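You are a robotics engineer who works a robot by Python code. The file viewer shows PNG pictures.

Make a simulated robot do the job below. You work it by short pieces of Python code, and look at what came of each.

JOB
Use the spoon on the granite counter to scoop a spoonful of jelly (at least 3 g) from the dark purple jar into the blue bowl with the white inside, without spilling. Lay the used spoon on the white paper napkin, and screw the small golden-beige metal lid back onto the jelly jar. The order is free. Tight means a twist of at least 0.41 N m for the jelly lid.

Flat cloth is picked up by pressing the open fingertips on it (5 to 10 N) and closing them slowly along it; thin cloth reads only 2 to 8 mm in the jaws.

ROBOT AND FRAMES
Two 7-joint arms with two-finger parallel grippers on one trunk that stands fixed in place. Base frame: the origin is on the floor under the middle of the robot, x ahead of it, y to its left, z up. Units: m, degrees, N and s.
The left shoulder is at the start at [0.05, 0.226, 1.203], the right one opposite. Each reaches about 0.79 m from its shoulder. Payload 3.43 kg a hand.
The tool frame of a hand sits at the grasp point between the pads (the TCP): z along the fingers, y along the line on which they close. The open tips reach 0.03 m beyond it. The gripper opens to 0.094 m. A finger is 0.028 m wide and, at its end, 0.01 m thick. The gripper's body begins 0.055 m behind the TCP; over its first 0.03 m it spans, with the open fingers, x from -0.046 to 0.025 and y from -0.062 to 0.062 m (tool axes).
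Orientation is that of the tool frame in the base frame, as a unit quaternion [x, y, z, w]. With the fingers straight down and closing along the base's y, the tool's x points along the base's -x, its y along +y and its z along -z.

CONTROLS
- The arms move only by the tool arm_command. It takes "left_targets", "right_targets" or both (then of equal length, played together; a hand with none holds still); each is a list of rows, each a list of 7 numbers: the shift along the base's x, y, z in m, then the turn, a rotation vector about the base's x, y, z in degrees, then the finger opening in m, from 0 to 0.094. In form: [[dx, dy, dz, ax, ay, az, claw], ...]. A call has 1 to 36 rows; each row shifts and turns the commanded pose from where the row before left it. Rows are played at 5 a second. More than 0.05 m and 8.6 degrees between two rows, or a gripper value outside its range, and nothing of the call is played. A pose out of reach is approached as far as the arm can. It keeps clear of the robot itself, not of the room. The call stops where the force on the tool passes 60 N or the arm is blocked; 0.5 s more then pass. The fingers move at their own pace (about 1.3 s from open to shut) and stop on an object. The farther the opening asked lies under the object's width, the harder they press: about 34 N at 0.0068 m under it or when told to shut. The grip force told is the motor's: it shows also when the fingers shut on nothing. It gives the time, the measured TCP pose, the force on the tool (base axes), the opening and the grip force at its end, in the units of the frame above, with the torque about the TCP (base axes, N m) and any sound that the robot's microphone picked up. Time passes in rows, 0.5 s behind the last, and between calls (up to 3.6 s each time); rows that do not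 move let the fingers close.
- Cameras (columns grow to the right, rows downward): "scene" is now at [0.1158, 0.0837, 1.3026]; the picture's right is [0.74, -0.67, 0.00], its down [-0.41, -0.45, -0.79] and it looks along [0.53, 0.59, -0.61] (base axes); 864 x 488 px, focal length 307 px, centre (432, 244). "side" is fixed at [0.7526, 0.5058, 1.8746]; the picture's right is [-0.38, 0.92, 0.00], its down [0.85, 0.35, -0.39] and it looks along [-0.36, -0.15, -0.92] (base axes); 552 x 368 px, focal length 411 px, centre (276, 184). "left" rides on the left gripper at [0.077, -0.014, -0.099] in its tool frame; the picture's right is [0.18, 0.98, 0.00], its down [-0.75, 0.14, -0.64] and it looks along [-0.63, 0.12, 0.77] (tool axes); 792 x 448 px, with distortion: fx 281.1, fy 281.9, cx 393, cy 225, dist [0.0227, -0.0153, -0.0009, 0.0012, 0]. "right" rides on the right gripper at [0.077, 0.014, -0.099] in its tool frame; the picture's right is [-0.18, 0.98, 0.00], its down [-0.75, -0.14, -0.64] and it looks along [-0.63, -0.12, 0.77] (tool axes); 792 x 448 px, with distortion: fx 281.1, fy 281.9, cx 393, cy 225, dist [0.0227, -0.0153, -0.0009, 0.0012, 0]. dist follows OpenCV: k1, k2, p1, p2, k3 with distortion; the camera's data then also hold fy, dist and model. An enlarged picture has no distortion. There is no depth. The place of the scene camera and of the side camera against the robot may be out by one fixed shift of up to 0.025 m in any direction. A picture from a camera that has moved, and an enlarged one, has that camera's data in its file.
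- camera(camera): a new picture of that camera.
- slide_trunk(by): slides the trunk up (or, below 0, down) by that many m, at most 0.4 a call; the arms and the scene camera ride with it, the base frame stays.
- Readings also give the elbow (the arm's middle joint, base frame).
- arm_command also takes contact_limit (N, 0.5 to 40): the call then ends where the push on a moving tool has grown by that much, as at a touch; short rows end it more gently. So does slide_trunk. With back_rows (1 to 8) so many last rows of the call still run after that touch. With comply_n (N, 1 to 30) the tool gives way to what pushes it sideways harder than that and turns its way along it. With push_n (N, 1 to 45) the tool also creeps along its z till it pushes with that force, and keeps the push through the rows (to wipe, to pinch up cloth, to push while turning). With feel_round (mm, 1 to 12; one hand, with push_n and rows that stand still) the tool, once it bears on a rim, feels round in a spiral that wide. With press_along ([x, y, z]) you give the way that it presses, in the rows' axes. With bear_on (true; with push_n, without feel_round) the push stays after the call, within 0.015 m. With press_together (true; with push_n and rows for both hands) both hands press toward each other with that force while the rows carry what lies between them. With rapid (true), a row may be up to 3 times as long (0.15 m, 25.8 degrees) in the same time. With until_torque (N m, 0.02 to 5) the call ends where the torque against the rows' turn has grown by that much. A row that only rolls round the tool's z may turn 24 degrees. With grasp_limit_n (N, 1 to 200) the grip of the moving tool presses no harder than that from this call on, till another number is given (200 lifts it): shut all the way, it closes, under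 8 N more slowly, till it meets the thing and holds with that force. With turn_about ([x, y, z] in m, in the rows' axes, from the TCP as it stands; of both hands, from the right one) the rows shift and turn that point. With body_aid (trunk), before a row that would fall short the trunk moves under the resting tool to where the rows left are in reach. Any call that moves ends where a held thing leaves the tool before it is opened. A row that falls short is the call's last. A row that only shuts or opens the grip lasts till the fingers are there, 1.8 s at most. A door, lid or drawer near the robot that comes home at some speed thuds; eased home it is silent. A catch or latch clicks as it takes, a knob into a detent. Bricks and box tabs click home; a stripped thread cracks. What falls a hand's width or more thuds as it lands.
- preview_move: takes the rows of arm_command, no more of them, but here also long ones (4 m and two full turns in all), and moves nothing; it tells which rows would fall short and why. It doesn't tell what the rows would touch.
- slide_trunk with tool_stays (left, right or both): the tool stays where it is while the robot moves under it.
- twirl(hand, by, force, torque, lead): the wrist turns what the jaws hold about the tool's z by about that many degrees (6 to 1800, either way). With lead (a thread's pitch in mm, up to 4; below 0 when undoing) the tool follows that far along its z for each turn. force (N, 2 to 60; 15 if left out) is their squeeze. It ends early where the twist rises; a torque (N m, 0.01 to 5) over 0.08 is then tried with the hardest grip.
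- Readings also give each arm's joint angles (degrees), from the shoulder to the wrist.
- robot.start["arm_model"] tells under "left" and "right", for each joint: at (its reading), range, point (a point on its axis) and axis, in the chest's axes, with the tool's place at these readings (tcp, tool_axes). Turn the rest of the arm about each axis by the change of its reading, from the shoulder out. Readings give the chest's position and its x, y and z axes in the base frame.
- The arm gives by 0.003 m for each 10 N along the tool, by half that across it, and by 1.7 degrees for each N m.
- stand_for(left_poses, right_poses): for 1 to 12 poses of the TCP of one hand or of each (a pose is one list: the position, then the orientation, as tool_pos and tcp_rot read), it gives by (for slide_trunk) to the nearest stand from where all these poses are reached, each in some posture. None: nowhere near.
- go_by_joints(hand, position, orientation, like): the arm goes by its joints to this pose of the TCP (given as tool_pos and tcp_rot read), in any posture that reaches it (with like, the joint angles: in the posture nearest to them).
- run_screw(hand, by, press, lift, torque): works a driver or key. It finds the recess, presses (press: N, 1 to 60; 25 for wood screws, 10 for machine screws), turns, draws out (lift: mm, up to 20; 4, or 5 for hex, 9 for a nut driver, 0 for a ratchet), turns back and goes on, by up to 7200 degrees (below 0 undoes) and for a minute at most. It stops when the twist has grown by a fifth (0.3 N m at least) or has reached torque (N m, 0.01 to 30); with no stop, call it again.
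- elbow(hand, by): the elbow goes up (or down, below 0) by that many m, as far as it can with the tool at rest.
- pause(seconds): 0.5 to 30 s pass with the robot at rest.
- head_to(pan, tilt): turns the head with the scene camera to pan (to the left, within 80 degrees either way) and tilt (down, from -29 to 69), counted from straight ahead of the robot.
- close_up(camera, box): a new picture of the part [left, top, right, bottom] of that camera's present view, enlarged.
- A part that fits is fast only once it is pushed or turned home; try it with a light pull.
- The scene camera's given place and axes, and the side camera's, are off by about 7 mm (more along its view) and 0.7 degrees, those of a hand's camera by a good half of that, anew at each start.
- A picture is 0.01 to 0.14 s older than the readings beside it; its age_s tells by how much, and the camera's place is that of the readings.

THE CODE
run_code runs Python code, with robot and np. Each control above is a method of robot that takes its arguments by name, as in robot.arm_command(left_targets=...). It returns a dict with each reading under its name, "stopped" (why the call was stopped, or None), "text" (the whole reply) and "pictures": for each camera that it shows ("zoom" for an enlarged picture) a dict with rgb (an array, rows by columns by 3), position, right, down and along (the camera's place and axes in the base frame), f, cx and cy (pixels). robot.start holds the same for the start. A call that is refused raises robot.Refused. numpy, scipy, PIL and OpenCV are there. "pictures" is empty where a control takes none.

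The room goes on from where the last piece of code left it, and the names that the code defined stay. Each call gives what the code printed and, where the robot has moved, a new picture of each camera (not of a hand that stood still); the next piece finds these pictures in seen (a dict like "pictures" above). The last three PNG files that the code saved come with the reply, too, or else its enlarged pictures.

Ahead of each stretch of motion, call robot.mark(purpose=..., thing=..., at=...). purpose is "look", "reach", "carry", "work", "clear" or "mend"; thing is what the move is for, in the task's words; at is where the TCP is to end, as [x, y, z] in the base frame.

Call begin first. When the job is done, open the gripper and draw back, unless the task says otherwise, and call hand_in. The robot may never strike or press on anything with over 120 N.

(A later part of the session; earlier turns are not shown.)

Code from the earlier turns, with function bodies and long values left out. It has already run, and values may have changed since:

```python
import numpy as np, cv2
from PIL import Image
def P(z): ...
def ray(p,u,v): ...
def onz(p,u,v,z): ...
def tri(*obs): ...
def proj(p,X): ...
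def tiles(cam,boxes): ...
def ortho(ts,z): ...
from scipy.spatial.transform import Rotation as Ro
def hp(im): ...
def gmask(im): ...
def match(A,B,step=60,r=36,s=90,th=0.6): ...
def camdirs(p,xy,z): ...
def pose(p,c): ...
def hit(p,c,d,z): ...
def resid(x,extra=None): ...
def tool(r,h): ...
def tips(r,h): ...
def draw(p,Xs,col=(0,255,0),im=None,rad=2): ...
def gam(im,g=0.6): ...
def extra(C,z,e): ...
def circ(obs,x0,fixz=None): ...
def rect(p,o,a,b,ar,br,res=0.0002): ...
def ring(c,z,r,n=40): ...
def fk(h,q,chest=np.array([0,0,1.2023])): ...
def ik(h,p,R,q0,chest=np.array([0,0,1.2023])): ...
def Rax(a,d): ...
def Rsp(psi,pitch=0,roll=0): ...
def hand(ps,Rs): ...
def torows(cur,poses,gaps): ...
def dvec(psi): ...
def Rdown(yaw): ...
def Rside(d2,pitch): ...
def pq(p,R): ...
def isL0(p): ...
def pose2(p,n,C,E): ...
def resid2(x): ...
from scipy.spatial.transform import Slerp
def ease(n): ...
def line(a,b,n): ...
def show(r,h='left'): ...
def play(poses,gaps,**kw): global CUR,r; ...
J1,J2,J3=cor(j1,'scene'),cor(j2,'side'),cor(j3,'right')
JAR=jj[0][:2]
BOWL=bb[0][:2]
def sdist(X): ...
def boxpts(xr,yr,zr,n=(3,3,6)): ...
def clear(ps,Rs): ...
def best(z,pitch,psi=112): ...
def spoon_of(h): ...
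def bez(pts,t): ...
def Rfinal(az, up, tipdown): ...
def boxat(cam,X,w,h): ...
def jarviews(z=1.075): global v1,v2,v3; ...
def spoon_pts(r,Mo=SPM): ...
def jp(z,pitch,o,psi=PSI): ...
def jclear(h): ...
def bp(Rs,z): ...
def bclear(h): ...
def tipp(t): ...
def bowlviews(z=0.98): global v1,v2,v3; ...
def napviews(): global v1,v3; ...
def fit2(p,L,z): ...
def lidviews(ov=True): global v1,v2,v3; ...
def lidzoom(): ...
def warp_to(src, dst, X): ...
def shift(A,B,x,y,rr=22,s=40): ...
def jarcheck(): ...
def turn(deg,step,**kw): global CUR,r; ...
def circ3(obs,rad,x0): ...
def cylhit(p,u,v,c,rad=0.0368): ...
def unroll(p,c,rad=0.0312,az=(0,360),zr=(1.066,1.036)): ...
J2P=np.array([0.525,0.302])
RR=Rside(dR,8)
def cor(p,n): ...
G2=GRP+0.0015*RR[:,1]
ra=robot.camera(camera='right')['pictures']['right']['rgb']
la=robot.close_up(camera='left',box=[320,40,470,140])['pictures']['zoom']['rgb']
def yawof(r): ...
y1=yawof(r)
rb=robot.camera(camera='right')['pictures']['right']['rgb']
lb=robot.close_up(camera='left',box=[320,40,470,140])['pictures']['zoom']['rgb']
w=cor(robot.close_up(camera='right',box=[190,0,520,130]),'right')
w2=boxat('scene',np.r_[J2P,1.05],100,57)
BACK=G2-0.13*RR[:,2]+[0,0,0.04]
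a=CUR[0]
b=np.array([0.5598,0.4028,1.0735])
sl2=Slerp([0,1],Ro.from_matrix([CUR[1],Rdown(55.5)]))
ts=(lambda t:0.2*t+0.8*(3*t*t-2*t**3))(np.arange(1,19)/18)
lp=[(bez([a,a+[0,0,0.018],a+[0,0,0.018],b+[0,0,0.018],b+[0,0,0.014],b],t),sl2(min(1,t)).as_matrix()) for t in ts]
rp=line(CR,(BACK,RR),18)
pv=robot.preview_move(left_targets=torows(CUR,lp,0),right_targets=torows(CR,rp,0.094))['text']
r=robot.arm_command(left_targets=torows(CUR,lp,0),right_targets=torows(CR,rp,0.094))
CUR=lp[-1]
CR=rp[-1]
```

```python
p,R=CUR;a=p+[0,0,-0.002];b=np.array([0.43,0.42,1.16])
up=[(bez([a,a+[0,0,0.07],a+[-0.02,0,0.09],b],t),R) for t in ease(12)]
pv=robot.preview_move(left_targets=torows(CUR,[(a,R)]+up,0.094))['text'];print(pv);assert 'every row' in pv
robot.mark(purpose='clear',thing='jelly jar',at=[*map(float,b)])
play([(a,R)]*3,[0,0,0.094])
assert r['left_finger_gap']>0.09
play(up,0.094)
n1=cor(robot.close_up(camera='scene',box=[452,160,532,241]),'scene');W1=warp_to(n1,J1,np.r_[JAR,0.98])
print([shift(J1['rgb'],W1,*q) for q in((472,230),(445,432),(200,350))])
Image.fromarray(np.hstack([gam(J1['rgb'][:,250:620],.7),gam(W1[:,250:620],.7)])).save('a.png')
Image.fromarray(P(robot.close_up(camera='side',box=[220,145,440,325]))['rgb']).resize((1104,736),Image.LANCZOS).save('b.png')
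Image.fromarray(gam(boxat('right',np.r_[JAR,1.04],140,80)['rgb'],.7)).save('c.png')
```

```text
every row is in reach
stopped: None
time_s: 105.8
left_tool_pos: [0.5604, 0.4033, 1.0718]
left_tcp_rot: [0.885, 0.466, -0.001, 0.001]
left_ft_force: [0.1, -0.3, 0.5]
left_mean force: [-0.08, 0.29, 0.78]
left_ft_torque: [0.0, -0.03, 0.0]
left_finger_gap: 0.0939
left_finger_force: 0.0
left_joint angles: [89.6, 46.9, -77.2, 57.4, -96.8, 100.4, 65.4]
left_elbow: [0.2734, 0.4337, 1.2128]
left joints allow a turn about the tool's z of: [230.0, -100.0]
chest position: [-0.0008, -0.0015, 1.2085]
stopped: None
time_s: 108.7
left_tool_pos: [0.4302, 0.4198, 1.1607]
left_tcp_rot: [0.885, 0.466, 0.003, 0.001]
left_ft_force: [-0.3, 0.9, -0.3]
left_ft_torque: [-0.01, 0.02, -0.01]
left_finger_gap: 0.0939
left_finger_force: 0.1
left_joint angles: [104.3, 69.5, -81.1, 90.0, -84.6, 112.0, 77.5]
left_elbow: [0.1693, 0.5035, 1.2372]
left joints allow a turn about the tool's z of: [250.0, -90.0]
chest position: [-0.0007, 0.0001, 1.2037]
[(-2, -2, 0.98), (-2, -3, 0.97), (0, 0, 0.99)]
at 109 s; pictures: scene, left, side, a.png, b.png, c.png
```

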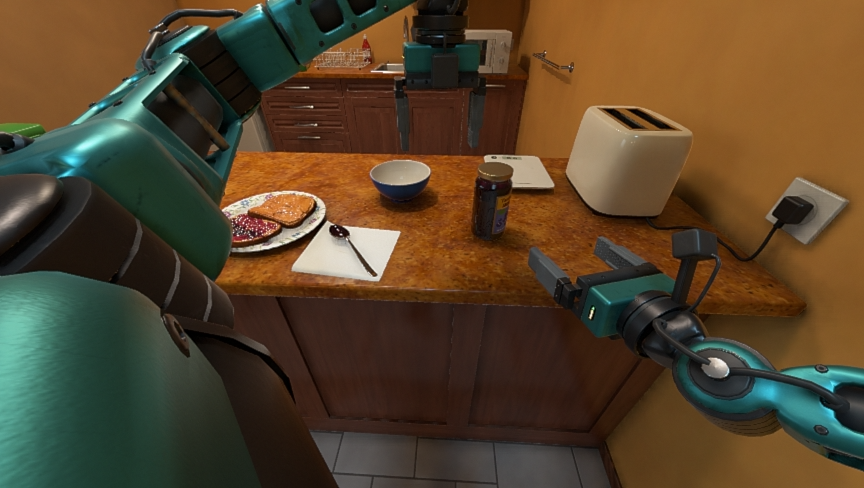

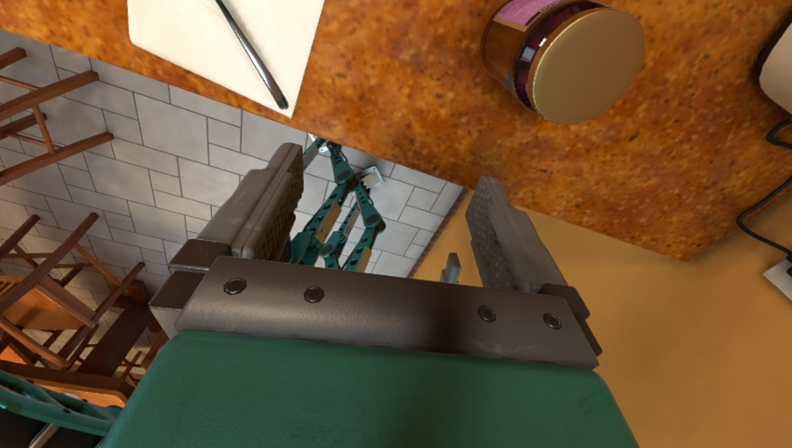

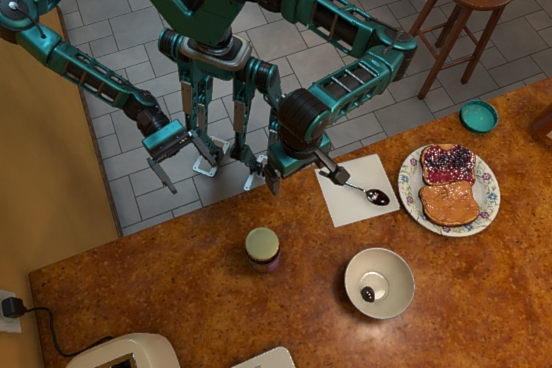

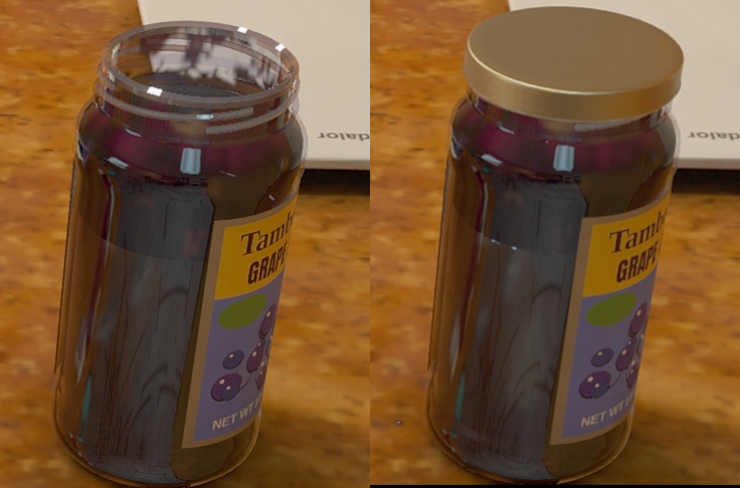

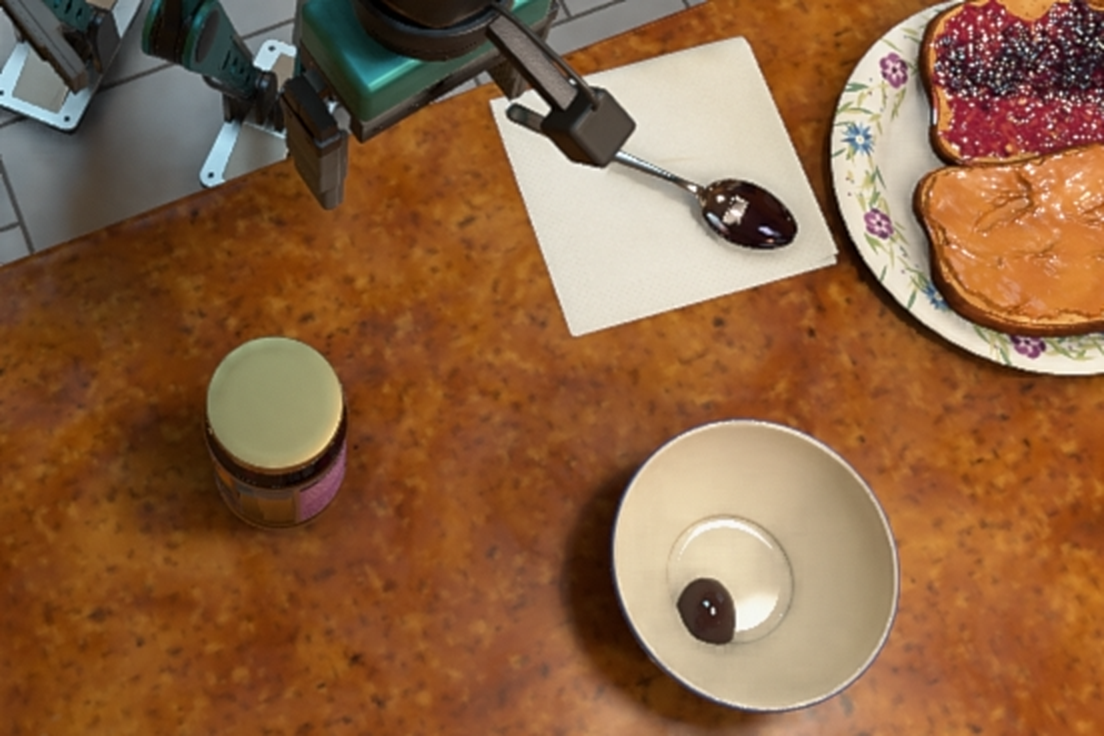

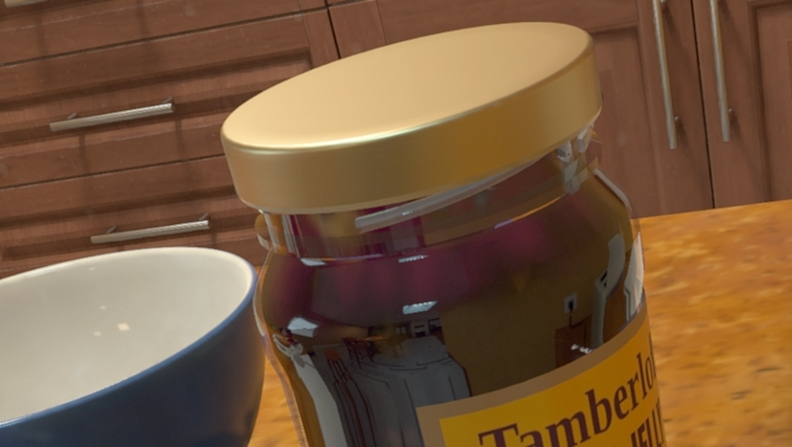

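```python
w=boxat('right',np.r_[JAR,1.04],140,80)
print(circ3([(w,[(221,135),(250,100),(320,66),(420,36),(520,22),(580,27),(592,42),(560,72),(480,107),(380,137),(290,150),(240,148)])],0.0322,np.r_[JAR,1.06,0,0]))
b=boxat('side',np.r_[BOWL,0.93],60,40);m=(b['rgb'].astype(int).sum(-1)<230).astype(np.uint8)
cs=max(cv2.findContours(m,cv2.RETR_EXTERNAL,cv2.CHAIN_APPROX_NONE)[0],key=lambda c:cv2.contourArea(c)*(cv2.boundingRect(c)[0]>60))
print(np.array(cv2.fitEllipse(cs)[1])*((np.r_[BOWL,0.93]-b['position'])@b['along'])/b['f']*1000)
```

```text
(array([0.5599, 0.3936, 1.0615]), array([-0.467, -0.102]), np.float64(0.3292483162892719))
[27.5156 37.7763]
at 109 s; pictures: 330_zoom.png, 332_zoom.png
```

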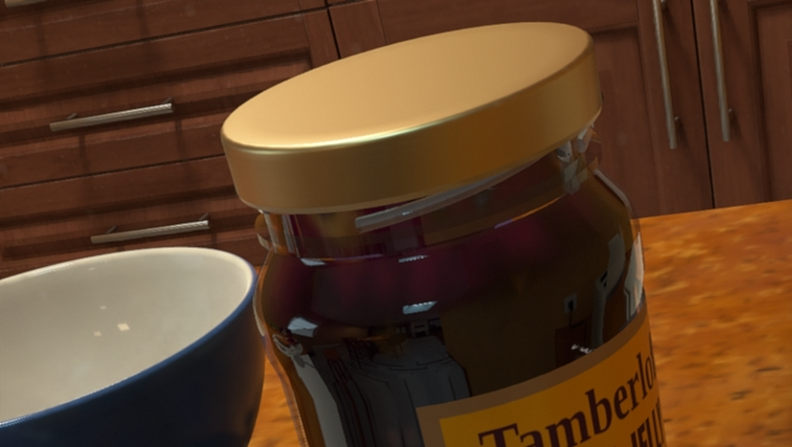

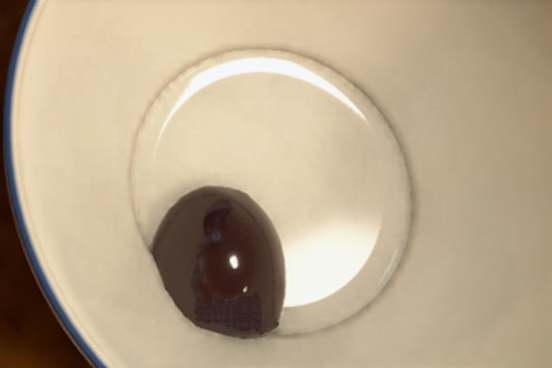

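Request:
hand_in()

```text
Handed in.
```

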